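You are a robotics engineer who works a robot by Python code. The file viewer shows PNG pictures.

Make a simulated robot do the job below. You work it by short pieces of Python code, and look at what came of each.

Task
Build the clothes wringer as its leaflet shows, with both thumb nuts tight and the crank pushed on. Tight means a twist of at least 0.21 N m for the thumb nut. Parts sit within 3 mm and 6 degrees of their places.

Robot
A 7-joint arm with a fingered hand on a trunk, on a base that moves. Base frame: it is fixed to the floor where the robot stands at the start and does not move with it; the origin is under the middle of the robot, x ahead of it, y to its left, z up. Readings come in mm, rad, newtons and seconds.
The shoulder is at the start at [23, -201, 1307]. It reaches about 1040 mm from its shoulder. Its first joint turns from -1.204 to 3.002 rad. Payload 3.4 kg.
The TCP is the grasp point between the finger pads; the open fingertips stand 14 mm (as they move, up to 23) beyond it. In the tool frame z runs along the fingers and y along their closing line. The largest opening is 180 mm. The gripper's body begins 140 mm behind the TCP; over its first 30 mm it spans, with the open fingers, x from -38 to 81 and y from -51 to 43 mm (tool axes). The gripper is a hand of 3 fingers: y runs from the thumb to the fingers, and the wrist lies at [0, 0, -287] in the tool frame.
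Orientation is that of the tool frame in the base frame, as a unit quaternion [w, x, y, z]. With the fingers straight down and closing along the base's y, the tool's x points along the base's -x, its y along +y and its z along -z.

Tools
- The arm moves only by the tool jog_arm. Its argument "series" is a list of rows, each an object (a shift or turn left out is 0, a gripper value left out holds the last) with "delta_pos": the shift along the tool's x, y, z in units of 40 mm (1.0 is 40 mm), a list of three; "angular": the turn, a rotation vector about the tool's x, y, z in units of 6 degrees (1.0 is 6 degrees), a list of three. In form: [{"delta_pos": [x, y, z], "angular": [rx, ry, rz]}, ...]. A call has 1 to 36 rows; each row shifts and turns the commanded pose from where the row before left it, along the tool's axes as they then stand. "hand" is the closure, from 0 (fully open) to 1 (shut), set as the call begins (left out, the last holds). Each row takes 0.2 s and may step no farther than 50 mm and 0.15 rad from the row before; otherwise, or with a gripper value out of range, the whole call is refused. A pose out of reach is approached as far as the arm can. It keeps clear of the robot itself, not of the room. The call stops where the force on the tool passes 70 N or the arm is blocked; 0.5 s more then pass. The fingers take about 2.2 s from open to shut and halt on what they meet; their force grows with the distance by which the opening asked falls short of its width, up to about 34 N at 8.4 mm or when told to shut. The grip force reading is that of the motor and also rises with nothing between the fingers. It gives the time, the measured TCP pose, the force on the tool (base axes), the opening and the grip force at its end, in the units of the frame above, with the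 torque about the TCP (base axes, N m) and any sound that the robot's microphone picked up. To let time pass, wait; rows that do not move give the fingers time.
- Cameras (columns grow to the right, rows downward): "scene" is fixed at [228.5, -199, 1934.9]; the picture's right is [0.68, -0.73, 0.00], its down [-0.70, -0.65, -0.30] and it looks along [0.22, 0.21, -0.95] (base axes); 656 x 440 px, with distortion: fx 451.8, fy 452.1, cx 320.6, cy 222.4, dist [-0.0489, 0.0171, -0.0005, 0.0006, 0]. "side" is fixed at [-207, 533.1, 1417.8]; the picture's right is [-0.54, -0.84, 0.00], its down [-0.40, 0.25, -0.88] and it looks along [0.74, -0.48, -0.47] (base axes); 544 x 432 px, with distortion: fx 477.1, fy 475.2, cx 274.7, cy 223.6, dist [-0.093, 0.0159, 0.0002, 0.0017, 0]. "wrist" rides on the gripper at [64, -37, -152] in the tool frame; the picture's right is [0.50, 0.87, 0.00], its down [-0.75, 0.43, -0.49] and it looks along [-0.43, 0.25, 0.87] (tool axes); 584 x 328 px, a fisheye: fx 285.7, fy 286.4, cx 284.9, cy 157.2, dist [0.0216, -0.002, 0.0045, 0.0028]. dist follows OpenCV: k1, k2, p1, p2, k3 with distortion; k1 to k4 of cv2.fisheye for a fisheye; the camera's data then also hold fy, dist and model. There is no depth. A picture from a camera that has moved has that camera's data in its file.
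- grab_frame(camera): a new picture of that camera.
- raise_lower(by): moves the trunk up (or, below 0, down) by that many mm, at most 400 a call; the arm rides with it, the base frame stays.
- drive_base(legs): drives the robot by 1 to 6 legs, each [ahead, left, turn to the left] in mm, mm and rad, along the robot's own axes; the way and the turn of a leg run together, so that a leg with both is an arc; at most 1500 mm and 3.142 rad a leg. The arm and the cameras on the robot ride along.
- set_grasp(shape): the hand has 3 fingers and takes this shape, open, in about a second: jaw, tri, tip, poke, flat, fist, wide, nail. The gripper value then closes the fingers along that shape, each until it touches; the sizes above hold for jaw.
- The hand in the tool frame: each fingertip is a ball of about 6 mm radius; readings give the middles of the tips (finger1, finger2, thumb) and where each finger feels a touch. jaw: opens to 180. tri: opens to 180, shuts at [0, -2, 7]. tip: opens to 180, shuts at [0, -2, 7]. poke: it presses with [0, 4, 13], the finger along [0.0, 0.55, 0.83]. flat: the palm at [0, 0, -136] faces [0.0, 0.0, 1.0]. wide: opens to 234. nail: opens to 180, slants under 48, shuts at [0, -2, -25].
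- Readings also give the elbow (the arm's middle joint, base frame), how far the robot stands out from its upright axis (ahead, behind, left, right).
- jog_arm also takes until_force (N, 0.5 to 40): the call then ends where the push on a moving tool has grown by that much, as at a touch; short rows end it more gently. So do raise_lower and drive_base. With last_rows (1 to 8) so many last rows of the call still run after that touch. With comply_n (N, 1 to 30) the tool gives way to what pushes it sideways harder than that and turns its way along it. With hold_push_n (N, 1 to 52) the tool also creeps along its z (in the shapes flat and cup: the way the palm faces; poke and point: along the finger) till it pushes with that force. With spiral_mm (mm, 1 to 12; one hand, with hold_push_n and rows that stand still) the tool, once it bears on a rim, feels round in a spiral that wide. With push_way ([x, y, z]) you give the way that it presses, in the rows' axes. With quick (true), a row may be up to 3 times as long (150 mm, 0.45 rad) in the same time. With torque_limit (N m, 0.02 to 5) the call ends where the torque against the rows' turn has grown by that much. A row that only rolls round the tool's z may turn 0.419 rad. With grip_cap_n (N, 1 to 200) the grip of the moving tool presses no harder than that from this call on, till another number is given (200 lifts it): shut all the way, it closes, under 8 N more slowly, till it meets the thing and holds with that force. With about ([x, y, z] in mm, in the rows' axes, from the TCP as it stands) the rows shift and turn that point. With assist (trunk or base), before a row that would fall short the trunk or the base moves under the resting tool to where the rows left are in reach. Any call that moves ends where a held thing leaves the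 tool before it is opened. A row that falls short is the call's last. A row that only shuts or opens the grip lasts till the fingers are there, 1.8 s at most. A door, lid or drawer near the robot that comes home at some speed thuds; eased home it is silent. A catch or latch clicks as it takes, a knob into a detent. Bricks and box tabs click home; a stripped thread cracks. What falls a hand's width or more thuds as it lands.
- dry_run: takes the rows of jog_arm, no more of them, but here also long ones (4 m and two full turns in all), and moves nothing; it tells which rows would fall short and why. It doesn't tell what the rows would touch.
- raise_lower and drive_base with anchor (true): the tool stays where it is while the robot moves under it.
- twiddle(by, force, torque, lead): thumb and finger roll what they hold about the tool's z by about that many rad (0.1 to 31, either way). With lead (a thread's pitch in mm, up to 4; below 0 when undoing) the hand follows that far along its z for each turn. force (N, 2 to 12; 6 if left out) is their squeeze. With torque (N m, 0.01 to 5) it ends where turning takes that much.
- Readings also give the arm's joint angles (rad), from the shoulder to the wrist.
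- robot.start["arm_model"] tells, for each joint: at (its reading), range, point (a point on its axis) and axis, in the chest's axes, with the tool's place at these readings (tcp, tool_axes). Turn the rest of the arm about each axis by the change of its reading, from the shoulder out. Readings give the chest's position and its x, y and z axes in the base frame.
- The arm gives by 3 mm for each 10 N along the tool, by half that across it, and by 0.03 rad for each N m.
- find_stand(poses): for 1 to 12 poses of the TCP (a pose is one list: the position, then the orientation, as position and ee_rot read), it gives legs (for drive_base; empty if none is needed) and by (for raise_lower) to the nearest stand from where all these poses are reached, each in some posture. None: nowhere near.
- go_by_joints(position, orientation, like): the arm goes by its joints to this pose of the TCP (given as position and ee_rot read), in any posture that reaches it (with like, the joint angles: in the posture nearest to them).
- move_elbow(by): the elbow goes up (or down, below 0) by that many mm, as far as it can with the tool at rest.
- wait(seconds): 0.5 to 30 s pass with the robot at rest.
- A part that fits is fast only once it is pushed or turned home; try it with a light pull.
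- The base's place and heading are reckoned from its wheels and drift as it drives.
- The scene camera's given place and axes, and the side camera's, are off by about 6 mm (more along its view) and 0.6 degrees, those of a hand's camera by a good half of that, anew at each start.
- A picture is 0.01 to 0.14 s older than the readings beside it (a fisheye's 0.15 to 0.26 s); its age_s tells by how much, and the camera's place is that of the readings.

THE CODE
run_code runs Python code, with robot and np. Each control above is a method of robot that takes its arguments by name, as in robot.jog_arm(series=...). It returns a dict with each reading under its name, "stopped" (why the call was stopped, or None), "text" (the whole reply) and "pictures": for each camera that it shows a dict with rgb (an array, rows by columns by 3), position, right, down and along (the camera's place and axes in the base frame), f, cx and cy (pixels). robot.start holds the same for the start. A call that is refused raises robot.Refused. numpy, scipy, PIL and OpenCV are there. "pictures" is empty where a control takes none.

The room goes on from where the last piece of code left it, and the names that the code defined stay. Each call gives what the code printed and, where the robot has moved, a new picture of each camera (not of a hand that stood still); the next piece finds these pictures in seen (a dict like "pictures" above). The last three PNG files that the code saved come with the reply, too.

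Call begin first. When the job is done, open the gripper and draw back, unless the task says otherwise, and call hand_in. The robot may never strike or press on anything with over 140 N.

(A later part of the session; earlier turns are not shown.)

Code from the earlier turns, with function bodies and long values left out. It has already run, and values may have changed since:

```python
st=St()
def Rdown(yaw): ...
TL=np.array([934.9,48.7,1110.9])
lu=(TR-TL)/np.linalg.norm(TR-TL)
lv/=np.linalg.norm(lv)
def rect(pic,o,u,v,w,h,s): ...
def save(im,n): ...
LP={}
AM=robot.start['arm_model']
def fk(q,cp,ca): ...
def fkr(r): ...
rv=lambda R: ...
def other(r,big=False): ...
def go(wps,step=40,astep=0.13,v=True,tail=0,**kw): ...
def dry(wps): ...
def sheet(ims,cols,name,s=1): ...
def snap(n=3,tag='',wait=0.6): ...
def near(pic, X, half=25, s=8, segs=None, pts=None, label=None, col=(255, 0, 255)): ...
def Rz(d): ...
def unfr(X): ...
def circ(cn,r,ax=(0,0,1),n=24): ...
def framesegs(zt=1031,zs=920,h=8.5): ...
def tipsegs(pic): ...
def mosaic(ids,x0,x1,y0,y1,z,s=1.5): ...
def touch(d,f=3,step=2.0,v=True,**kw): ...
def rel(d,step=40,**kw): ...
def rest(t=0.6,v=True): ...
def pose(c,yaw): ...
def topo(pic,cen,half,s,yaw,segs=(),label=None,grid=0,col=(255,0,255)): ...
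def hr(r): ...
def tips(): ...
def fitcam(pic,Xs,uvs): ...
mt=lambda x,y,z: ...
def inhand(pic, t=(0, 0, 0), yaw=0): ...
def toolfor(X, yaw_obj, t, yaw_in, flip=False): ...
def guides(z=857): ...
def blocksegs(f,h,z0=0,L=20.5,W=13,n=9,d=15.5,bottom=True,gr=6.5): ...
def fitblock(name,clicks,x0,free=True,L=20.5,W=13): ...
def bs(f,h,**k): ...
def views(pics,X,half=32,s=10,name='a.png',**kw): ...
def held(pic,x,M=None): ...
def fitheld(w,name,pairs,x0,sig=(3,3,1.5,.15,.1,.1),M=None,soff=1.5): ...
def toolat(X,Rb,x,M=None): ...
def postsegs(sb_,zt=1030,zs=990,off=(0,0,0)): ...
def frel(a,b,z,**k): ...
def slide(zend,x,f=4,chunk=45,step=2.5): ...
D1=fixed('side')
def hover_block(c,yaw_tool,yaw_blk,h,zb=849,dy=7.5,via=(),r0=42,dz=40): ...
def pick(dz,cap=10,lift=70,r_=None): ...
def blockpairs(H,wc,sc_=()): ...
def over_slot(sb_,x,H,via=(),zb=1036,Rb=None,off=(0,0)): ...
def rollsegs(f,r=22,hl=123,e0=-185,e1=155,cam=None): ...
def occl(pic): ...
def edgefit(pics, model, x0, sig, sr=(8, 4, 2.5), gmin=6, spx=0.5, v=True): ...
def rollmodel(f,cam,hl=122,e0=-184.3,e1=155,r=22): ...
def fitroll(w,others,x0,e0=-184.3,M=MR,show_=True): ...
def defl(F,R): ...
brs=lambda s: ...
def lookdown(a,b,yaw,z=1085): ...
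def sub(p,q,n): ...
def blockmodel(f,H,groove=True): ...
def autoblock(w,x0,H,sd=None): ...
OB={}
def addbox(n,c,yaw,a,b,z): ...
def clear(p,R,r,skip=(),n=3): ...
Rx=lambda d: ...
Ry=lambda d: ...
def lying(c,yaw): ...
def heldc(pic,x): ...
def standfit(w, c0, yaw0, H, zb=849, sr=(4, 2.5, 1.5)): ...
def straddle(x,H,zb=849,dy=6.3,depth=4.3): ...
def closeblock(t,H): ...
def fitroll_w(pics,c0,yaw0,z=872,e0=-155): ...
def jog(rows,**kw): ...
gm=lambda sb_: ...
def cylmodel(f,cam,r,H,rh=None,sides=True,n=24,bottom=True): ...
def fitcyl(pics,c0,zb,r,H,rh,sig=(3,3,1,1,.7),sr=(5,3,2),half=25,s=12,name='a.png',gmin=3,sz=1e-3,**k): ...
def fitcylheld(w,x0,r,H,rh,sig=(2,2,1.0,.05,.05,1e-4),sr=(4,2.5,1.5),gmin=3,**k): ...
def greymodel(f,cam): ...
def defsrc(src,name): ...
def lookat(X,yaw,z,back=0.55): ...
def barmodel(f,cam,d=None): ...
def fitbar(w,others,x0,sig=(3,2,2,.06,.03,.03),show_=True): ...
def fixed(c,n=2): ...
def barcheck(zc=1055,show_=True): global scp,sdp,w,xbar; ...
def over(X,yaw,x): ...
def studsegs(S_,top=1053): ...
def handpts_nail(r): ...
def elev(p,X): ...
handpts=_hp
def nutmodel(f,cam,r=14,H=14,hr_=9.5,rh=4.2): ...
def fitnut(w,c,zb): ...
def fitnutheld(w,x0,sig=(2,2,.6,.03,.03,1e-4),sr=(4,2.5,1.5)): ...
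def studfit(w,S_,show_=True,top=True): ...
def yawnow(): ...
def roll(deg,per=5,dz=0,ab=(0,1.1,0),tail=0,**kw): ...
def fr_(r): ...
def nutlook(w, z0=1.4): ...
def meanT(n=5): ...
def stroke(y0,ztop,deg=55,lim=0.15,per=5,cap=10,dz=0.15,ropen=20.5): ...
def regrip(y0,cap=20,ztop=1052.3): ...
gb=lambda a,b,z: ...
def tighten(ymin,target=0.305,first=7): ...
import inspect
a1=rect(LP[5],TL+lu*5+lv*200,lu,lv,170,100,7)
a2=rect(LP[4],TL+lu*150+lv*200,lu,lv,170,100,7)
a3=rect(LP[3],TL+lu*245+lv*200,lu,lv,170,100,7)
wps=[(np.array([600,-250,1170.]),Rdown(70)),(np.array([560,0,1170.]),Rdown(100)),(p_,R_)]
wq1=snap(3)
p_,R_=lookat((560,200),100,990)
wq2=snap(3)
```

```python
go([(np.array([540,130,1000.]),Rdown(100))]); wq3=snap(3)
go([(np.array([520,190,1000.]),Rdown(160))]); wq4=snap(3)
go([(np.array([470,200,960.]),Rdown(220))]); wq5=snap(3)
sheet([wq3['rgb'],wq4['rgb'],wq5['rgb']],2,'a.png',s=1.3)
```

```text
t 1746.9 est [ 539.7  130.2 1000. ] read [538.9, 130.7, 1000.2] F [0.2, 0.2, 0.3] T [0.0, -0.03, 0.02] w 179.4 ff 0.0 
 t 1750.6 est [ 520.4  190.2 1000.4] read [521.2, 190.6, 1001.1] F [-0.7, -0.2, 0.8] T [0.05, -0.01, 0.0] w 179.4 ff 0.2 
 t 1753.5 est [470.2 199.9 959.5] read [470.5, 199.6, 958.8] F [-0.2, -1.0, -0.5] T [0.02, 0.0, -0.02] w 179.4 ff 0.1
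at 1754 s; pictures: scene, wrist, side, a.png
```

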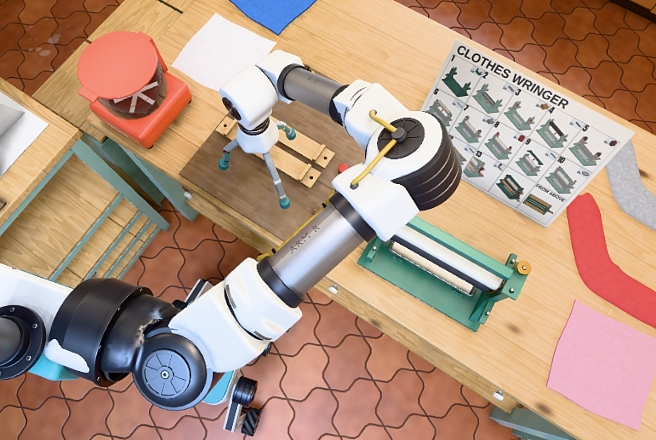

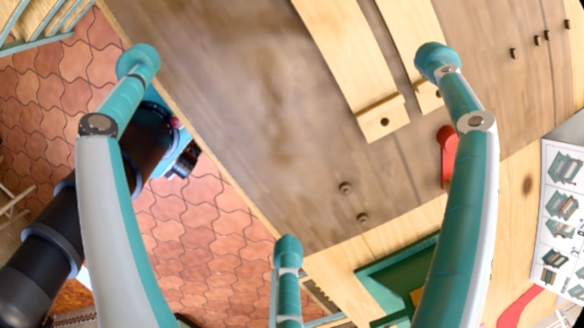

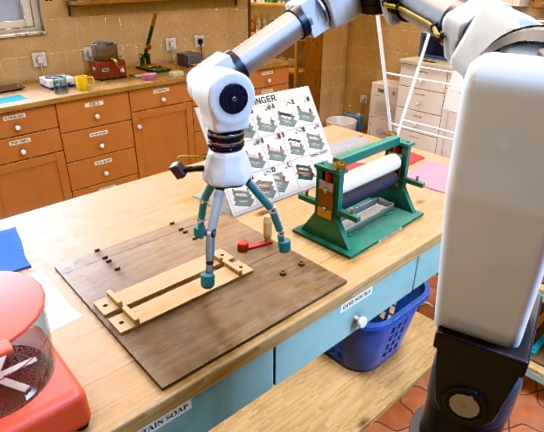

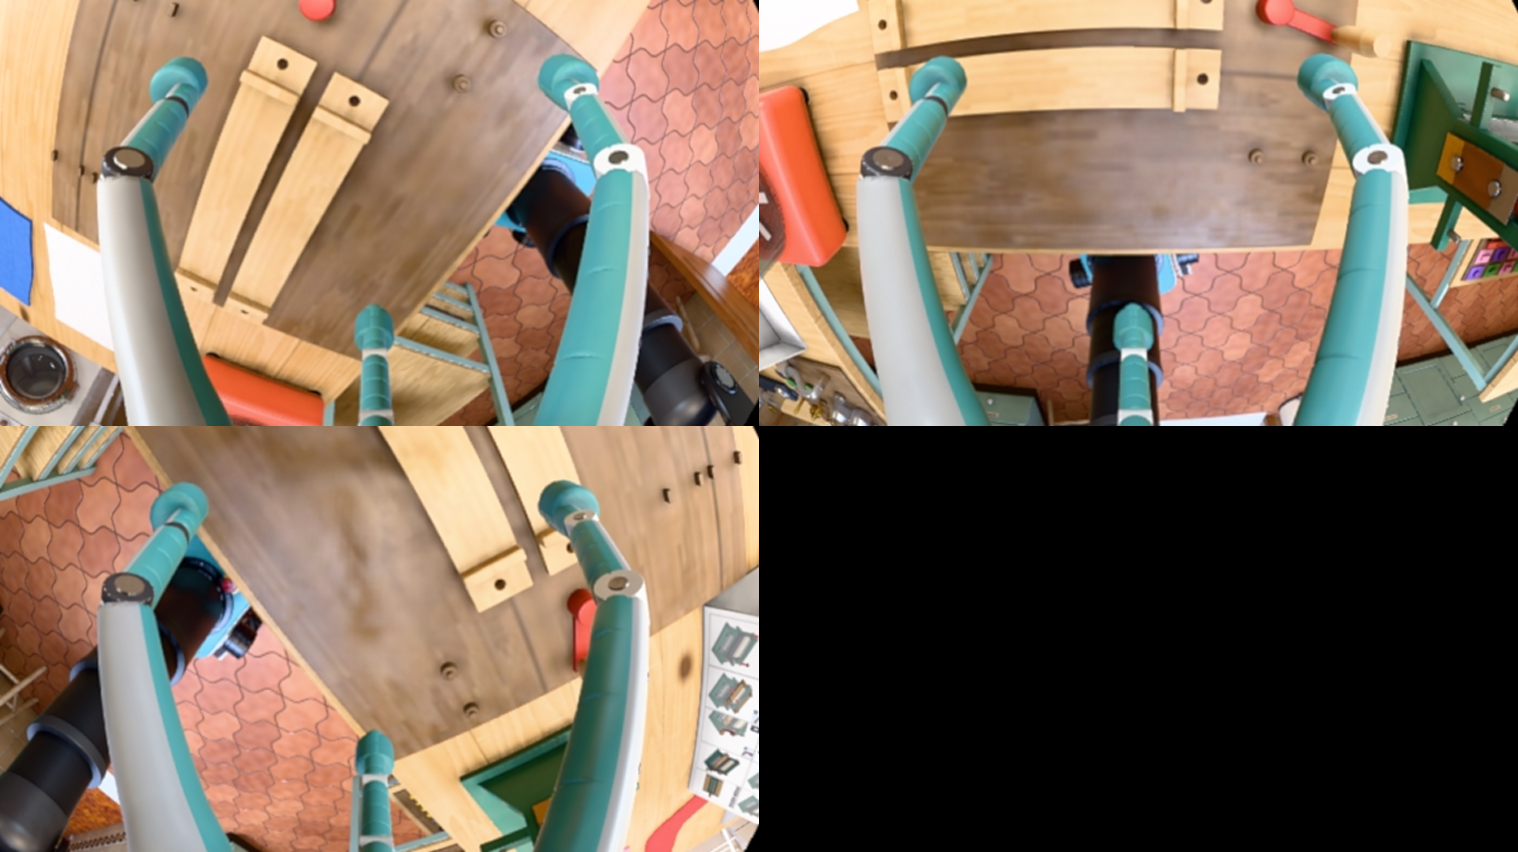

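```python
src='''
def boardmodel(f,cam,d,ribs=True):
    hw,hl,t,hb,rh,rb,rt,rz=d;S=[];o=f(0,0,0);Rb=np.c_[f(1,0,0)-o,f(0,1,0)-o,f(0,0,1)-o];cl=Rb.T@(cam-o);ax=Rb[:,2]
    for sb_ in(-1,1):
        S.append(circ(f(0,sb_*hb,t),rh,ax,12))
        z=t if cl[1]*sb_<hl else 0
        S.append(sub(f(-hw+3,sb_*hl,z),f(hw-3,sb_*hl,z),8))
        if z==0 and cl[1]*sb_-hl>0.5*cl[2]: S.append(sub(f(-hw+3,sb_*hl,t),f(hw-3,sb_*hl,t),8))
        if ribs:
            for e in(-1,1):
                S.append(sub(f(-hw+3,sb_*rb+e*rt,rz),f(hw-3,sb_*rb+e*rt,rz),8))
    for sa_ in(-1,1):
        z=t if cl[0]*sa_<hw else 0
        S.append(sub(f(sa_*hw,-rb+22,z),f(sa_*hw,rb-22,z),30))
        if ribs:
            for sb_ in(-1,1):
                if cl[0]*sa_<hw: S.append(sub(f(sa_*hw,sb_*rb-rt+1.5,rz),f(sa_*hw,sb_*rb+rt-1.5,rz),2))
    return S
'''
defsrc(src,'boardmodel')
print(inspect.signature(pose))
def bpose(x,y,yaw,z=849):
    R=Rz(yaw);o=np.array([x,y,z],float);return lambda a,b,z:o+R@np.array([a,b,z],float)
def bm2(x,p):
    return boardmodel(bpose(*x[0:3]),p['position'],x[6:])+boardmodel(bpose(*x[3:6]),p['position'],x[6:])
xq=np.array([529,276,10,594,287,10, 25,150,6,138,4.5,119,4,16.])
pp_=[wq1,wq2,wq3,wq4,wq5]
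xq=edgefit(pp_,bm2,xq,[4,4,1,4,4,1,1,3,3,1,1,3,2,5],sr=(6,4,2.5,1.5),gmin=4)
print(xq.round(2))
c_=bpose(*xq[0:3])(32,-125,6)
sheet([near(p,c_,(70,50),5,segs=bm2(xq,p)) for p in [wq3,wq4,wq5,wq1]],2,'a.png')
sheet([near(p,c_,(70,50),5) for p in [wq3,wq4,wq5,D1]],2,'b.png')
```

```text
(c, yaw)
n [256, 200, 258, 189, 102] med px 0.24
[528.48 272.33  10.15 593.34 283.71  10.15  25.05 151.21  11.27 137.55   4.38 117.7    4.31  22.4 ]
at 1754 s; pictures: a.png, b.png
```

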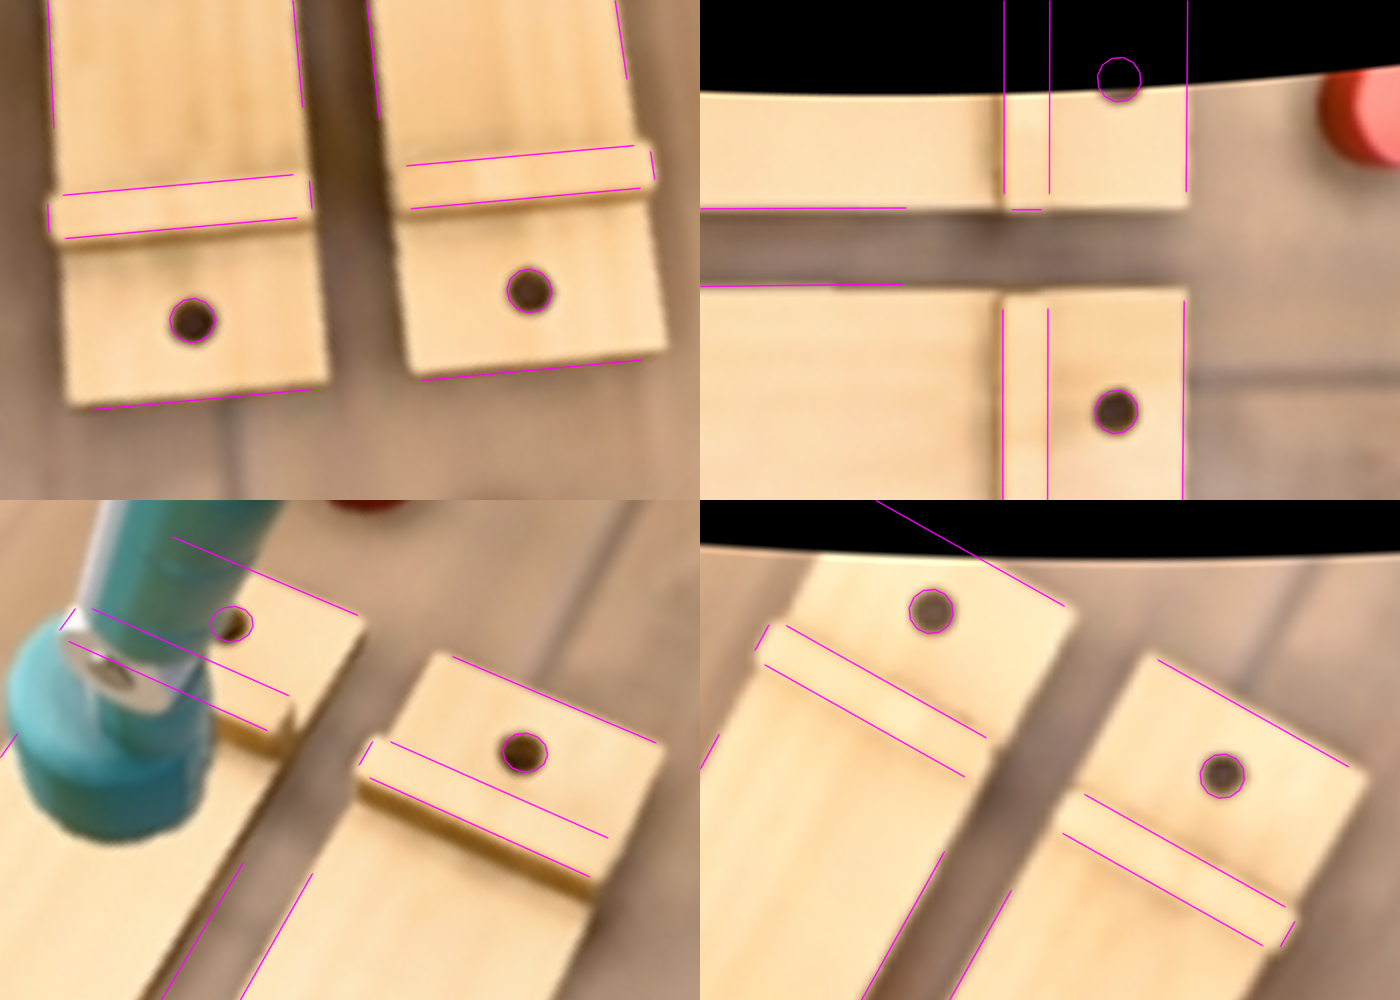

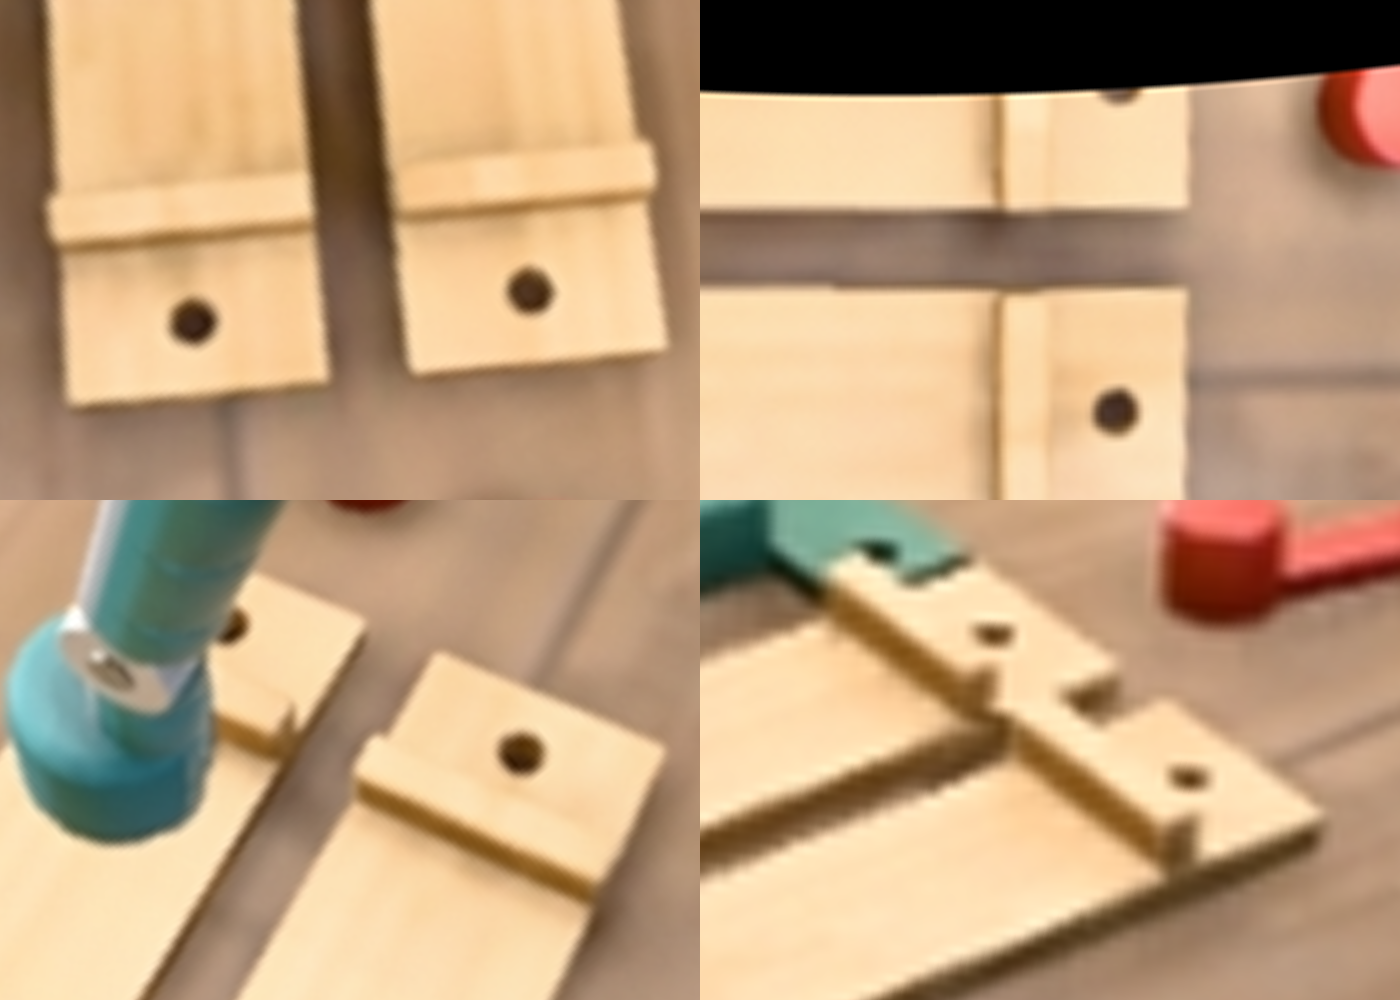

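```python
np.set_printoptions(precision=1,suppress=True,linewidth=160)
print(handpts(30))
print(list(OB.keys()))
for k,(c,Q,lo,hi) in OB.items(): print(k,unfr(c).round(1),lo,hi)
```

```text
[[  26.    15.     7.     6. ]
 [  27.4   15.8    2.6    6.2]
 [  28.8   16.6   -1.9    6.3]
 [  30.3   17.5   -6.3    6.5]
 [  31.7   18.3  -10.8    6.7]
 [  33.1   19.1  -15.2    6.8]
 [  34.5   19.9  -19.7    7. ]
 [  35.9   20.8  -24.1    7.2]
 [  37.4   21.6  -28.6    7.3]
 [  38.8   22.4  -33.     7.5]
 [  38.8   22.4  -33.     7.5]
 [  41.1   23.7  -37.7    7.7]
 [  43.4   25.   -42.4    7.8]
 [  45.7   26.4  -47.2    8. ]
 [  47.9   27.7  -51.9    8.2]
 [  50.2   29.   -56.6    8.3]
 [  52.5   30.3  -61.3    8.5]
 [  54.8   31.6  -66.     8.7]
 [  57.1   33.   -70.8    8.8]
 [  59.4   34.3  -75.5    9. ]
 [  59.4   34.3  -75.5    9. ]
 [  56.3   32.5  -82.6    9. ]
 [  53.1   30.7  -89.8    9. ]
 [  50.    28.9  -97.     9. ]
 [  46.9   27.  -104.2    9. ]
 [  43.7   25.2 -111.3    9. ]
 [  40.6   23.4 -118.5    9. ]
 [  37.4   21.6 -125.7    9. ]
 [  34.3   19.8 -132.8    9. ]
 [  31.2   18.  -140.     9. ]
 [ -26.    15.     7.     6. ]
 [ -27.4   15.8    2.6    6.2]
 [ -28.8   16.6   -1.9    6.3]
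 [ -30.3   17.5   -6.3    6.5]
 [ -31.7   18.3  -10.8    6.7]
 [ -33.1   19.1  -15.2    6.8]
 [ -34.5   19.9  -19.7    7. ]
 [ -35.9   20.8  -24.1    7.2]
 [ -37.4   21.6  -28.6    7.3]
 [ -38.8   22.4  -33.     7.5]
 [ -38.8   22.4  -33.     7.5]
 [ -41.1   23.7  -37.7    7.7]
 [ -43.4   25.   -42.4    7.8]
 [ -45.7   26.4  -47.2    8. ]
 [ -47.9   27.7  -51.9    8.2]
 [ -50.2   29.   -56.6    8.3]
 [ -52.5   30.3  -61.3    8.5]
 [ -54.8   31.6  -66.     8.7]
 [ -57.1   33.   -70.8    8.8]
 [ -59.4   34.3  -75.5    9. ]
 [ -59.4   34.3  -75.5    9. ]
 [ -56.3   32.5  -82.6    9. ]
 [ -53.1   30.7  -89.8    9. ]
 [ -50.    28.9  -97.     9. ]
 [ -46.9   27.  -104.2    9. ]
 [ -43.7   25.2 -111.3    9. ]
 [ -40.6   23.4 -118.5    9. ]
 [ -37.4   21.6 -125.7    9. ]
 [ -34.3   19.8 -132.8    9. ]
 [ -31.2   18.  -140.     9. ]
 [  -0.   -30.     7.     6. ]
 [  -0.   -31.6    2.6    6.2]
 [  -0.   -33.3   -1.9    6.3]
 [  -0.   -34.9   -6.3    6.5]
 [  -0.   -36.6  -10.8    6.7]
 [  -0.   -38.2  -15.2    6.8]
 [  -0.   -39.9  -19.7    7. ]
 [  -0.   -41.5  -24.1    7.2]
 [  -0.   -43.1  -28.6    7.3]
 [  -0.   -44.8  -33.     7.5]
 [  -0.   -44.8  -33.     7.5]
 [  -0.   -47.4  -37.7    7.7]
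 [  -0.   -50.1  -42.4    7.8]
 [  -0.   -52.7  -47.2    8. ]
 [  -0.   -55.4  -51.9    8.2]
 [  -0.   -58.   -56.6    8.3]
 [  -0.   -60.6  -61.3    8.5]
 [  -0.   -63.3  -66.     8.7]
 [  -0.   -65.9  -70.8    8.8]
 [  -0.   -68.6  -75.5    9. ]
 [  -0.   -68.6  -75.5    9. ]
 [  -0.   -65.   -82.6    9. ]
 [  -0.   -61.3  -89.8    9. ]
 [  -0.   -57.7  -97.     9. ]
 [  -0.   -54.1 -104.2    9. ]
 [  -0.   -50.5 -111.3    9. ]
 [  -0.   -46.9 -118.5    9. ]
 [  -0.   -43.2 -125.7    9. ]
 [  -0.   -39.6 -132.8    9. ]
 [  -0.   -36.  -140.     9. ]
 [  42.     0.  -146.     8. ]
 [  42.     0.  -165.     8. ]
 [  42.     0.  -185.     8. ]
 [  36.4   21.  -146.     8. ]
 [  36.4   21.  -165.     8. ]
 [  36.4   21.  -185.     8. ]
 [  21.    36.4 -146.     8. ]
 [  21.    36.4 -165.     8. ]
 [  21.    36.4 -185.     8. ]
 [   0.    42.  -146.     8. ]
 [   0.    42.  -165.     8. ]
 [   0.    42.  -185.     8. ]
 [ -21.    36.4 -146.     8. ]
 [ -21.    36.4 -165.     8. ]
 [ -21.    36.4 -185.     8. ]
 [ -36.4   21.  -146.     8. ]
 [ -36.4   21.  -165.     8. ]
 [ -36.4   21.  -185.     8. ]
 [ -42.     0.  -146.     8. ]
 [ -42.     0.  -165.     8. ]
 [ -42.     0.  -185.     8. ]
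 [ -36.4  -21.  -146.     8. ]
 [ -36.4  -21.  -165.     8. ]
 [ -36.4  -21.  -185.     8. ]
 [ -21.   -36.4 -146.     8. ]
 [ -21.   -36.4 -165.     8. ]
 [ -21.   -36.4 -185.     8. ]
 [  -0.   -42.  -146.     8. ]
 [  -0.   -42.  -165.     8. ]
 [  -0.   -42.  -185.     8. ]
 [  21.   -36.4 -146.     8. ]
 [  21.   -36.4 -165.     8. ]
 [  21.   -36.4 -185.     8. ]
 [  36.4  -21.  -146.     8. ]
 [  36.4  -21.  -165.     8. ]
 [  36.4  -21.  -185.     8. ]
 [  66.   -40.  -168.    24. ]
 [   0.     0.  -220.    42. ]
 [   0.     0.  -287.    62. ]]
['plate', 'side-10', 'side-11', 'side-12', 'side-13', 'side-14', 'posts-1', 'arms-1', 'pin-1-1', 'stud-1-1', 'pin-11', 'stud-11', 'side10', 'side11', 'side12', 'side13', 'side14', 'posts1', 'arms1', 'pin1-1', 'stud1-1', 'pin11', 'stud11', 'table', 'mat', 'handle', 'proc', 'bar', 'barL', 'barR', 'rollers']
plate [0. 0. 0.] [ -85. -156.  843.] [ 85. 156. 852.]
side-10 [0. 0. 0.] [ -75. -146.  852.] [  75. -130.  862.]
side-11 [0. 0. 0.] [ -66. -146.  852.] [  66. -130.  875.]
side-12 [0. 0. 0.] [ -57. -146.  852.] [  57. -130.  888.]
side-13 [0. 0. 0.] [ -48. -146.  852.] [  48. -130.  901.]
side-14 [0. 0. 0.] [ -40. -146.  852.] [  40. -130.  916.]
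posts-1 [0. 0. 0.] [ -32.5 -146.   916. ] [  32.5 -130.  1030. ]
arms-1 [0. 0. 0.] [ -88. -144.  935.] [  88. -132.  948.]
pin-1-1 [ -66. -138.    0.] [ -4.  -4. 948.] [  4.   4. 959.]
stud-1-1 [ -24.5 -138.     0. ] [  -4.   -4. 1030.] [   4.    4. 1053.]
pin-11 [  66. -138.    0.] [ -4.  -4. 948.] [  4.   4. 959.]
stud-11 [  24.5 -138.     0. ] [  -4.   -4. 1030.] [   4.    4. 1053.]
side10 [0. 0. 0.] [-75. 130. 852.] [ 75. 146. 862.]
side11 [0. 0. 0.] [-66. 130. 852.] [ 66. 146. 875.]
side12 [0. 0. 0.] [-57. 130. 852.] [ 57. 146. 888.]
side13 [0. 0. 0.] [-48. 130. 852.] [ 48. 146. 901.]
side14 [0. 0. 0.] [-40. 130. 852.] [ 40. 146. 916.]
posts1 [0. 0. 0.] [-32.5 130.  916. ] [  32.5  146.  1030. ]
arms1 [0. 0. 0.] [-88. 132. 935.] [ 88. 144. 948.]
pin1-1 [-66. 138.   0.] [ -4.  -4. 948.] [  4.   4. 959.]
stud1-1 [-24.5 138.    0. ] [  -4.   -4. 1030.] [   4.    4. 1053.]
pin11 [ 66. 138.   0.] [ -4.  -4. 948.] [  4.   4. 959.]
stud11 [ 24.5 138.    0. ] [  -4.   -4. 1030.] [   4.    4. 1053.]
table [253.8 183.    0. ] [-410. -900.  800.] [300.  900.  843.3]
mat [-138.3  235.     0. ] [  0.   0. 843.] [455. 438. 849.]
handle [ 83.  245.1   0. ] [-11. -11. 849.] [ 11.  11. 927.]
proc [-10.6 865.3   0. ] [-110. -105.  843.] [ 110.  110. 1045.]
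bar [0. 0. 0.] [ -11. -123. 1030.] [  11.  123. 1052.]
barL [0. 0. 0.] [ -36.  122. 1030.] [  36.  154. 1038.]
barR [0. 0. 0.] [ -36. -154. 1030.] [  36. -122. 1038.]
rollers [0. 0. 0.] [ -22. -123.  915.] [  22.  123. 1005.]
at 1754 s; pictures: none, as the robot has not moved
```

```python
np.set_printoptions(precision=3,suppress=True,linewidth=160)
DBD=xq[6:].copy(); BD1=xq[0:3].copy(); BD2=xq[3:6].copy()
f1=bpose(*BD1)
pg=f1(-12.3,0,0); Rg=Rdown(BD1[2]+90)
go([(np.array([500,240,975.]),Rdown(160)),(np.array([pg[0],pg[1],960]),Rg)],hand=hr(44))
go([(np.array([pg[0],pg[1],890]),Rg)],step=20)
w=snap(4); tips()
xq2=edgefit([w,wq2,wq3],bm2,xq,[2,2,.5,2,2,.5,.1,.1,1,.1,.1,.1,.1,1],sr=(4,2.5,1.5),gmin=4); print(xq2.round(2))
xq3=edgefit([w],bm2,xq,[2,2,.5,2,2,.5,.01,.01,.01,.01,.01,.01,.01,.01],sr=(4,2.5,1.5),gmin=4); print(xq3.round(2))
tp=[st.pe+st.Re@np.array([44*np.cos(np.radians(an)),44*np.sin(np.radians(an)),7]) for an in (30,150,270)]
sg=bm2(xq,w)+[circ(np.array([t[0],t[1],860]),6,np.array([0,0,1.]),16) for t in tp]
save(topo(w,f1(10,40,11),(130,70),5,10,sg),'a.png')
```

```text
!! position jump [-23.1 -42.7  11.9]
   !! rot jump [ 0.001 -0.009  1.276]
   !! fell short
 t 1756.3 est [493.3 227.5 971.9] read [493.3, 227.5, 971.9] F [-0.2, -0.3, -0.8] T [-0.01, -0.01, -0.02] w 75.5 ff 0.0 
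    > out of reach, approached as far as the arm can: row 8 (row 8: joint 1, 2 at its end (1 is at the shoulder); short by 7.0 mm and 0.122 rad)
   !! position jump [-23.1 -42.3  79.5]
   !! rot jump [ 0.013 -0.008  1.215]
   !! fell short
 t 1757.0 est [493.3 227.9 969.5] read [493.3, 227.9, 969.5] F [-0.3, -0.3, -0.5] T [0.01, 0.01, 0.03] w 75.9 ff 0.1 
    > out of reach, approached as far as the arm can: row 1 (row 1: joint 1, 2 at its end (1 is at the shoulder); short by 7.0 mm and 0.07 rad)
   tips [[38.1, 22.3, 7.6], [-38.3, 22.7, 7.5], [-0.3, -44.0, 6.6]] touch None w 75.9 ff 0.0
n [150, 200, 260] med px 0.23
[528.09 272.26  10.17 593.03 283.78  10.2   24.98 151.2   11.87 137.55   4.43 117.76   4.41  22.71]
n [151] med px 0.02
[527.94 272.29  10.1  593.44 283.73   9.83  25.05 151.21  11.27 137.55   4.38 117.7    4.31  22.4 ]
at 1758 s; pictures: scene, wrist, side, a.png
```

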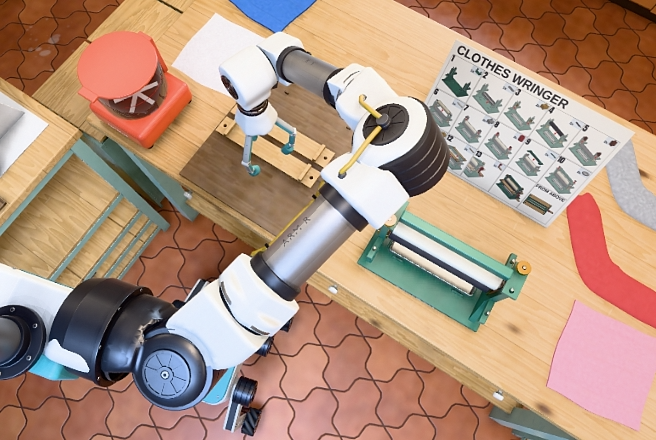

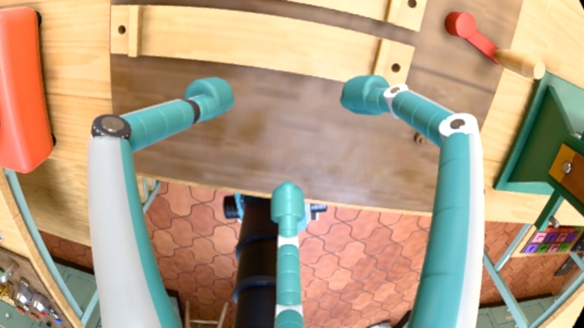

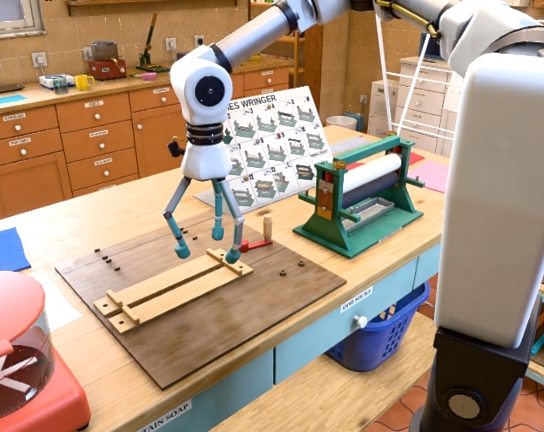

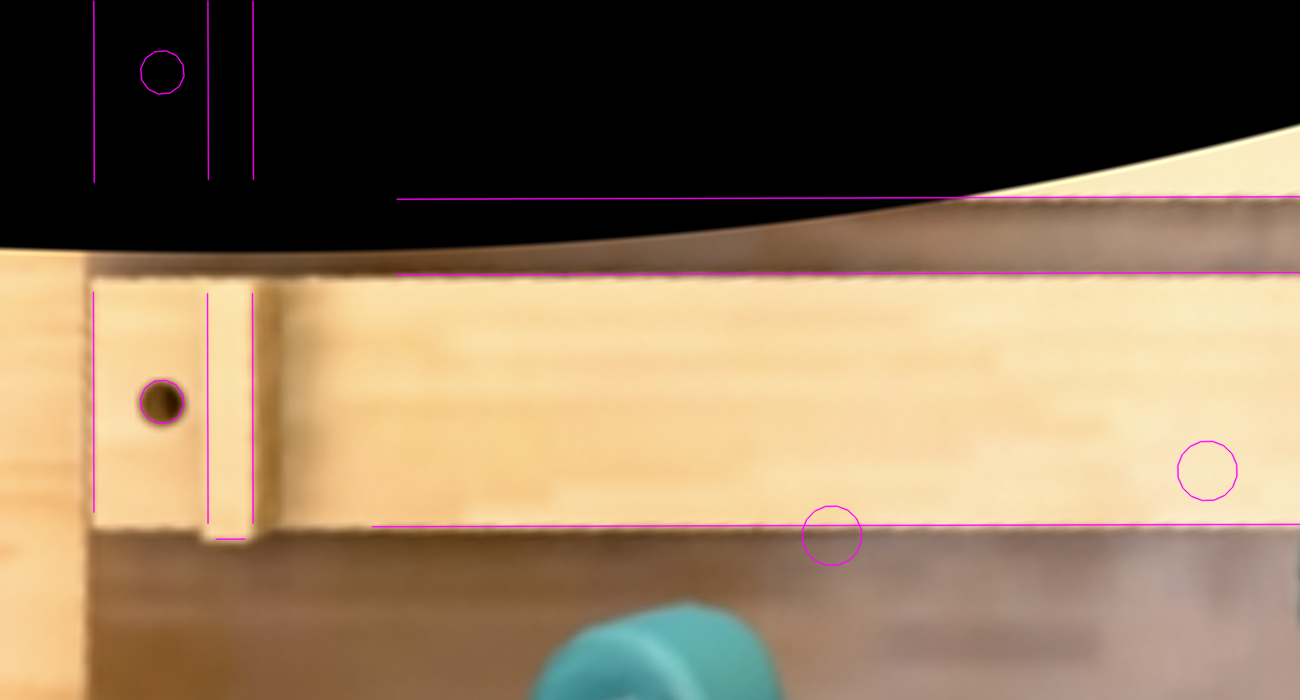

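```python
print(st.r['text'])
for j in AM['joints'] if isinstance(AM,dict) and 'joints' in AM else [AM]: print(j)
print(yawnow())
print(dry([(np.array([pg[0],pg[1],960]),Rg),(np.array([pg[0],pg[1],865]),Rg)]))
```

```text
clock: 1757.6
position: [493.6, 227.7, 969.6]
ee_rot: [-0.007, 0.996, -0.089, -0.001]
contact_force: [-0.4, 0.0, 0.6]
mean force: [-0.34, 0.38, 0.04]
wrist_torque: [-0.05, 0.01, 0.02]
width: 75.9
finger_force: 0.0
shape: jaw
fingertips: [[38.1, 22.3, 7.6], [-38.3, 22.7, 7.5], [-0.3, -44.0, 6.6]]
joint angles: [-1.155, 2.567, 0.876, 1.763, -1.295, 1.059, 0.052]
elbow: [481.8, -90.8, 1424.3]
trunk travel left (down, up): [-413.0, 129.0]
robot x, y, heading: [6.9, 116.5, 0.443]
stands out: [598.0, 286.0, 269.0, 479.0]
chest position: [16.0, 112.9, 1308.0]
chest axes: [[0.903, 0.4295, -0.0141], [-0.4295, 0.9031, 0.0037], [0.0143, 0.0027, 0.9999]]
{'at': [0.84701, 1.57202, -0.71436, 2.07188, -1.51687, 1.67848, 2.07363], 'range': [[-1.15192, 2.96706], [-0.40143, 2.56563], [-2.56563, 2.56563], [0.03491, 2.51327], [-2.86234, 2.86234], [-2.00713, 2.00713], [-3.00197, 3.00197]], 'point': [[18.1, -118.3, 1.3], [18.1, -193.2, 1.7], [18.0, -308.6, 2.5], [49.5, -578.0, 8.6], [163.6, -551.6, 23.8], [341.7, -377.4, 50.2], [342.5, -378.1, -4.7]], 'axis': [[-0.0001, -1.0, 0.0059], [-0.6612, -0.0044, -0.7502], [-0.001, -1.0, 0.0068], [-0.1336, 0.0068, 0.991], [0.8697, 0.4802, 0.114], [-0.4817, 0.8762, -0.0166], [0.0138, -0.0114, -0.9998]], 'slides': [False, False, False, False, False, False, False], 'tcp': [345.7, -380.7, -236.9], 'tool_axes': [[-0.9999, 0.0001, -0.0138], [0.0002, 0.9999, -0.0114], [0.0138, -0.0114, -0.9998]]}
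169.7880032048906
would fall short: row 1, 2, 3, 4 (row 1: joint 1, 2 at its end (1 is at the shoulder); short by 15.0 mm and 0.332 rad; another posture of the arm reaches the last pose; with assist the robot looks for a place from which the rows are in reach)
fingertips at the last pose, as now bent (base frame): [[502.0, 229.0, 858.0], [489.0, 304.0, 858.0], [560.0, 278.0, 858.0]]
at 1758 s; pictures: scene, wrist, side
```

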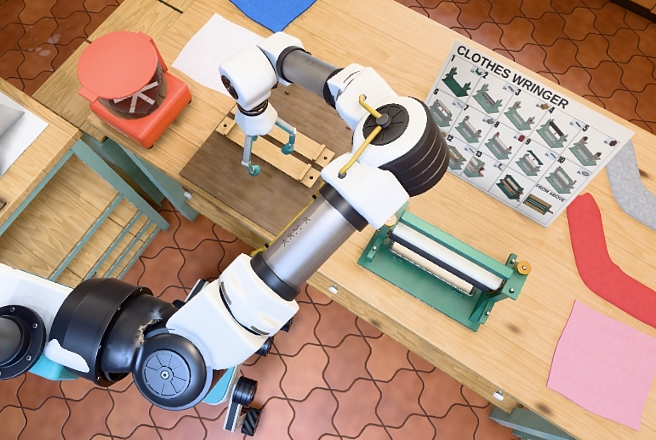

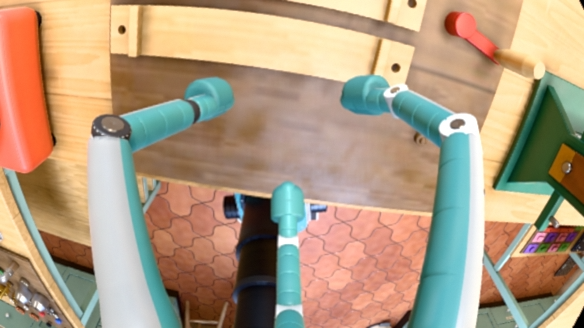

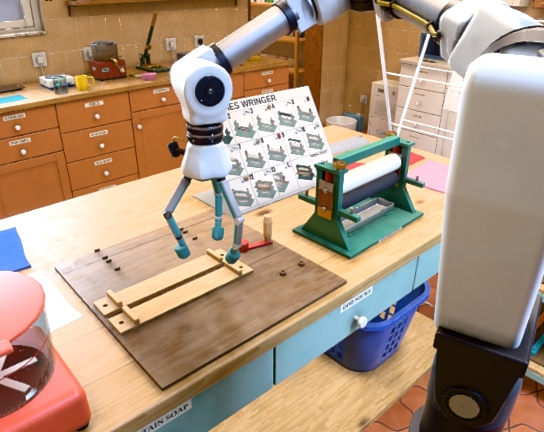

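```python
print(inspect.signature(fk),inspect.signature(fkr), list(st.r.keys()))
src='''
def fkq(q,r=None):
    r=st.r if r is None else r
    P=np.array(AM['point']);A=np.array(AM['axis']);A=A/np.linalg.norm(A,axis=1)[:,None];R=np.eye(3);t=np.zeros(3);J=[]
    for i in range(7):
        J.append(R@P[i]+t)
        Ri=ex(A[i]*(q[i]-AM['at'][i]));t=R@(P[i]-Ri@P[i])+t;R=R@Ri
    C=np.array(r[KC[1]]).T;c=np.array(r[KC[0]])
    return c+C@(R@np.array(AM['tcp'])+t),C@R@np.array(AM['tool_axes']).T,c+np.array(J)@C.T
def ikq(p,R,q0,wq=0.3,mar=0.0):
    rg=np.array(AM['range']);q0=np.clip(q0,rg[:,0]+mar+1e-4,rg[:,1]-mar-1e-4)
    def res(q):
        a,B,_=fkq(q);return np.r_[a-p,200*rv(B@R.T),wq*(q-q0)]
    f=least_squares(res,q0,bounds=(rg[:,0]+mar,rg[:,1]-mar));return f.x,np.linalg.norm(f.fun[:6])
'''
KC=[k for k in st.r if 'chest' in k];KQ=[k for k in st.r if 'joint' in k][0];print(KC,KQ)
defsrc(src,'fkq')
q=np.array(st.r[KQ]);a,B,J=fkq(q);print(a,st.pe,rv(B@st.Re.T),J.round())
```

```text
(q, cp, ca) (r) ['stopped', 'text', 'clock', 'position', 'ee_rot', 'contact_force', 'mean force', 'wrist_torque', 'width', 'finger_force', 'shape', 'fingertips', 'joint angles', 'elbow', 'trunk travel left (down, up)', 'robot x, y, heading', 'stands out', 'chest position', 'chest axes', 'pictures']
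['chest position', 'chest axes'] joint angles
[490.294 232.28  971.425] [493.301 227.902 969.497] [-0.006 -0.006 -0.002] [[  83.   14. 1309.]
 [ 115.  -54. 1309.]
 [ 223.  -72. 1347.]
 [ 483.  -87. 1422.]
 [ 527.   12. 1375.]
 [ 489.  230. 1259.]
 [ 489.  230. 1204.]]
at 1758 s; pictures: none, as the robot has not moved
```

```python
rg=np.array(AM['range']);rng=np.random.default_rng(0)
src='''
def postures(p,R,n=60,mar=0.12):
    o=[]
    for k in range(n):
        q0=rg[:,0]+rng.random(7)*(rg[:,1]-rg[:,0]);q,e=ikq(p,R,q0,wq=0.05,mar=mar)
        if e<0.5: o.append((np.minimum(q-rg[:,0],rg[:,1]-q).min(),q,fkq(q)[2][3]))
    o.sort(key=lambda t:t[1][0]);return o
'''
defsrc(src,'postures')
for m_,q_,e_ in postures(np.array([pg[0],pg[1],865]),Rg,80):
    if e_[2]>1150: print(round(m_,2),q_.round(2),e_.round())
```

```text
0.4 [ 1.08  0.56 -1.23  1.53 -1.99  1.6   1.15] [ 468.  -84. 1154.]
0.48 [ 1.17  0.57 -1.37  1.52 -1.91  1.53  1.18] [ 478.  -84. 1179.]
0.64 [ 1.35  0.58 -1.63  1.51 -1.76  1.37  1.22] [ 492.  -78. 1229.]
0.61 [ 1.39  0.6  -1.75  1.9   1.32 -1.35 -1.54] [ 494.  -87. 1238.]
0.7 [ 1.42  0.57 -1.73  1.51 -1.7   1.31  1.23] [ 496.  -73. 1248.]
0.72 [ 1.44  0.57 -1.76  1.51 -1.68  1.29  1.24] [ 497.  -72. 1253.]
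0.7 [ 1.5   0.55 -1.87  1.51 -1.62  1.23  1.24] [ 500.  -65. 1273.]
0.57 [ 1.59  0.52 -1.99  1.51 -1.54  1.15  1.24] [ 501.  -56. 1297.]
0.54 [ 1.61  0.52 -2.03  1.51 -1.51  1.12  1.24] [ 501.  -53. 1304.]
0.39 [ 1.7   0.47 -2.18  1.51 -1.41  1.02  1.23] [ 500.  -38. 1332.]
0.3 [ 1.75  0.44 -2.26  1.51 -1.35  0.97  1.22] [ 499.  -28. 1348.]
0.22 [ 1.79  0.41 -2.34  1.52 -1.28  0.91  1.2 ] [ 496.  -18. 1363.]
0.12 [ 1.85  0.36 -2.45  1.52 -1.19  0.84  1.17] [ 491.   -3. 1381.]
0.12 [ 1.85  0.36 -2.45  1.52 -1.19  0.84  1.17] [ 491.   -3. 1381.]
0.12 [ 1.85  0.36 -2.45  1.52 -1.19  0.84  1.17] [ 491.   -3. 1381.]
0.12 [ 1.85  0.36 -2.45  1.52 -1.19  0.84  1.17] [ 491.   -3. 1381.]
0.12 [ 1.85  0.36 -2.45  1.52 -1.19  0.84  1.17] [ 491.   -3. 1381.]
0.12 [ 1.85  0.36 -2.45  1.52 -1.19  0.84  1.17] [ 491.   -3. 1381.]
0.17 [ 1.88  0.36 -2.4   1.91  1.65 -0.81 -1.49] [ 489.   -6. 1395.]
at 1758 s; pictures: none, as the robot has not moved
```

```python
for P_ in [(560,-100,1200),(560,-250,1200),(520,-330,1200)]:
    print(P_)
    o=postures(np.array(P_,float),Rdown(150),60)
    for m_,q_,e_ in o:
        if q_[5]>0 and e_[2]>1200: print('  ',round(m_,2),q_.round(2),e_.round())
```

```text
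(560, -100, 1200)
   0.12 [-0.72  1.75  1.09  1.72 -1.38  1.89 -0.28] [ 344. -359. 1371.]
   0.18 [-0.46  1.78  0.77  1.73 -1.33  1.82 -0.29] [ 335. -360. 1391.]
   0.19 [-0.43  1.79  0.74  1.73 -1.32  1.82 -0.29] [ 334. -360. 1393.]
   0.31 [-0.17  1.89  0.38  1.73 -1.23  1.7  -0.33] [ 319. -358. 1432.]
   0.43 [-0.06  2.    0.16  1.74 -1.13  1.58 -0.38] [ 304. -349. 1472.]
   0.49 [-0.03  2.08  0.06  1.75 -1.07  1.5  -0.42] [ 295. -340. 1496.]
   0.12 [-0.02  2.45 -0.28  1.79 -0.71  1.19 -0.68] [ 261. -265. 1598.]
   0.12 [-0.02  2.45 -0.28  1.79 -0.71  1.19 -0.68] [ 261. -265. 1598.]
   0.25 [-0.01  2.31 -0.17  1.77 -0.85  1.29 -0.57] [ 271. -297. 1565.]
   0.26 [-0.    2.31 -0.17  1.77 -0.86  1.3  -0.56] [ 272. -299. 1563.]
   0.35 [-0.    2.22 -0.09  1.76 -0.94  1.37 -0.5 ] [ 280. -317. 1539.]
   0.12 [ 2.42  1.39 -2.06  1.73 -1.38  1.89 -0.28] [ 344. -359. 1371.]
   0.12 [ 2.42  1.39 -2.06  1.73 -1.38  1.89 -0.28] [ 344. -359. 1371.]
   0.12 [ 2.42  1.39 -2.06  1.73 -1.38  1.89 -0.28] [ 344. -359. 1371.]
   0.12 [ 2.42  1.39 -2.06  1.73 -1.38  1.89 -0.28] [ 344. -359. 1371.]
   0.12 [ 2.42  1.39 -2.06  1.73 -1.38  1.89 -0.28] [ 344. -359. 1371.]
   0.12 [ 2.42  1.39 -2.06  1.73 -1.38  1.89 -0.28] [ 344. -359. 1371.]
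   0.12 [ 2.53 -0.28  2.01  2.05  0.75  1.16 -1.98] [ 290.  118. 1607.]
   0.12 [ 2.53 -0.28  2.01  2.05  0.75  1.16 -1.98] [ 290.  118. 1607.]
   0.12 [ 2.53 -0.28  2.01  2.05  0.75  1.16 -1.98] [ 290.  118. 1607.]
   0.21 [ 2.76 -0.09  2.24  2.01  0.44  0.99 -1.7 ] [ 262.   27. 1657.]
   0.12 [ 2.85  0.03  2.34  1.97  0.25  0.95 -1.53] [ 253.  -24. 1668.]
   0.12 [ 2.85  0.03  2.34  1.97  0.25  0.95 -1.53] [ 253.  -24. 1668.]
(560, -250, 1200)
   0.12 [ 0.13  2.45 -0.66  1.67 -0.67  1.2  -1.06] [ 220. -293. 1593.]
   0.12 [ 0.13  2.45 -0.66  1.67 -0.67  1.2  -1.06] [ 220. -293. 1593.]
   0.13 [ 0.14  2.44 -0.65  1.66 -0.68  1.21 -1.05] [ 219. -296. 1591.]
   0.27 [ 0.24  2.3  -0.56  1.64 -0.86  1.33 -0.92] [ 218. -335. 1552.]
   0.32 [ 0.28  2.25 -0.53  1.63 -0.92  1.38 -0.88] [ 219. -348. 1537.]
   0.38 [ 0.32  2.18 -0.5   1.62 -0.99  1.44 -0.84] [ 221. -361. 1517.]
   0.46 [ 0.38  2.11 -0.46  1.61 -1.07  1.51 -0.8 ] [ 225. -376. 1492.]
   0.12 [ 0.78  1.76 -0.46  1.59 -1.42  1.89 -0.67] [ 260. -406. 1372.]
   0.12 [ 0.78  1.76 -0.46  1.59 -1.42  1.89 -0.67] [ 260. -406. 1372.]
   0.12 [ 0.78  1.76 -0.46  1.59 -1.42  1.89 -0.67] [ 260. -406. 1372.]
   0.12 [ 0.78  1.76 -0.46  1.59 -1.42  1.89 -0.67] [ 260. -406. 1372.]
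   0.12 [ 1.71 -0.01  1.17  1.98  1.29  1.89 -2.64] [ 470.   87. 1368.]
   0.12 [ 1.71 -0.01  1.17  1.98  1.29  1.89 -2.64] [ 470.   87. 1368.]
   0.13 [ 1.71 -0.01  1.18  1.98  1.28  1.88 -2.64] [ 469.   88. 1371.]
   0.41 [ 2.51  0.    1.82  1.92  0.7   1.15 -2.2 ] [ 344.   19. 1611.]
   0.38 [ 2.58  0.04  1.88  1.9   0.6   1.1  -2.12] [ 329.   -2. 1626.]
   0.37 [ 2.59  0.04  1.89  1.9   0.59  1.09 -2.11] [ 327.   -5. 1628.]
   0.36 [ 2.61  0.05  1.9   1.9   0.58  1.08 -2.1 ] [ 325.   -9. 1630.]
   0.12 [ 2.85  0.21  2.09  1.83  0.2   0.99 -1.77] [ 277.  -97. 1657.]
   0.12 [ 2.85  0.21  2.09  1.83  0.2   0.99 -1.77] [ 277.  -97. 1657.]
(520, -330, 1200)
   0.12 [ 0.3   2.45 -0.87  1.64 -0.71  1.23 -1.21] [ 174. -319. 1583.]
   0.12 [ 0.3   2.45 -0.87  1.64 -0.71  1.23 -1.21] [ 174. -319. 1583.]
   0.18 [ 0.38  2.38 -0.83  1.63 -0.81  1.3  -1.14] [ 170. -340. 1562.]
   0.37 [ 0.61  2.19 -0.75  1.6  -1.06  1.51 -0.99] [ 167. -389. 1494.]
   0.39 [ 0.64  2.17 -0.75  1.6  -1.09  1.53 -0.98] [ 168. -393. 1486.]
   0.26 [ 0.92  2.   -0.76  1.58 -1.3   1.75 -0.89] [ 182. -419. 1415.]
   0.23 [ 0.96  1.99 -0.77  1.58 -1.32  1.77 -0.88] [ 184. -421. 1407.]
   0.21 [ 1.    1.97 -0.78  1.58 -1.35  1.8  -0.88] [ 187. -422. 1399.]
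   0.12 [ 1.16  1.91 -0.85  1.58 -1.42  1.89 -0.86] [ 196. -426. 1372.]
   0.12 [ 1.16  1.91 -0.85  1.58 -1.42  1.89 -0.86] [ 196. -426. 1372.]
   0.12 [ 1.16  1.91 -0.85  1.58 -1.42  1.89 -0.86] [ 196. -426. 1372.]
   0.12 [ 1.16  1.91 -0.85  1.58 -1.42  1.89 -0.86] [ 196. -426. 1372.]
   0.12 [ 1.16  1.91 -0.85  1.58 -1.42  1.89 -0.86] [ 196. -426. 1372.]
   0.12 [ 1.16  1.91 -0.85  1.58 -1.42  1.89 -0.86] [ 196. -426. 1372.]
   0.12 [ 1.71  0.18  1.15  1.96  1.29  1.89 -2.81] [ 490.   17. 1368.]
   0.12 [ 1.71  0.18  1.15  1.96  1.29  1.89 -2.81] [ 490.   17. 1368.]
   0.51 [ 2.44  0.11  1.63  1.91  0.77  1.2  -2.44] [ 372.  -12. 1594.]
   0.22 [ 2.75  0.2   1.82  1.85  0.4   1.03 -2.13] [ 301.  -85. 1646.]
   0.12 [ 2.85  0.25  1.89  1.83  0.26  1.   -2.  ] [ 277. -115. 1654.]
   0.12 [ 2.85  0.25  1.89  1.83  0.26  1.   -2.  ] [ 277. -115. 1654.]
   0.12 [ 2.85  0.25  1.89  1.83  0.26  1.   -2.  ] [ 277. -115. 1654.]
at 1758 s; pictures: none, as the robot has not moved
```

```python
wps=[(np.array([500,170,1060.]),Rdown(170)),(np.array([530,0,1180.]),Rdown(160)),(np.array([540,-200,1200.]),Rdown(150))]
print(dry(wps))
go(wps); q=np.array(st.r[KQ]); print(q,st.r['elbow'])
PB=np.array([540,-40,1180.]);RB=Rdown(130)
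qB,e=ikq(PB,RB,np.array([1.7,1.0,-1.7,1.7,-1.5,1.7,0.3]),wq=0.3,mar=0.15);print(qB,e,fkq(qB)[2][3])
for t in np.linspace(0,1,9):
    a,B,J=fkq(q*(1-t)+qB*t);print(a.round(),B[:,2].round(2),J[3].round())
```

```text
would fall short: row 5 (row 5: joint 6 at its end (1 is at the shoulder); short by 29.0 mm and 0.017 rad; another posture of the arm reaches the last pose; with assist the robot looks for a place from which the rows are in reach)
fingertips at the last pose, as now bent (base frame): [[560.0, -238.0, 1194.0], [494.0, -200.0, 1193.0], [560.0, -161.0, 1194.0]]
   !! position jump [-4.4 31.7 -3. ]
   !! fell short
 t 1762.0 est [ 535.6 -168.3 1197. ] read [535.6, -168.3, 1197.0] F [-0.8, 0.3, -0.2] T [-0.02, 0.03, 0.05] w 75.9 ff 0.0 
    > out of reach, approached as far as the arm can: row 15 (row 15: joint 6 at its end (1 is at the shoulder); short by 30.0 mm and 0.035 rad)
[-0.367  1.576  0.838  1.796 -1.466  2.016 -0.379] [306.7, -391.9, 1331.6]
[ 1.973  1.327 -1.63   1.826 -1.393  1.857  0.268] 0.0002699395158778676 [ 375.782 -338.712 1361.416]
[ 531. -163. 1201.] [ 0.01 -0.01 -1.  ] [ 306. -393. 1332.]
[ 529. -156. 1188.] [-0.01  0.03 -1.  ] [ 305. -394. 1319.]
[ 529. -142. 1175.] [-0.03  0.07 -1.  ] [ 310. -391. 1307.]
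[ 529. -121. 1166.] [-0.04  0.1  -0.99] [ 320. -384. 1299.]
[ 531.  -97. 1161.] [-0.05  0.11 -0.99] [ 334. -375. 1296.]
[ 532.  -73. 1160.] [-0.06  0.11 -0.99] [ 349. -364. 1301.]
[ 534.  -54. 1163.] [-0.05  0.09 -0.99] [ 363. -353. 1314.]
[ 537.  -42. 1170.] [-0.03  0.05 -1.  ] [ 373. -344. 1335.]
[ 540.  -40. 1180.] [-0. -0. -1.] [ 376. -339. 1361.]
at 1762 s; pictures: scene, wrist, side
```

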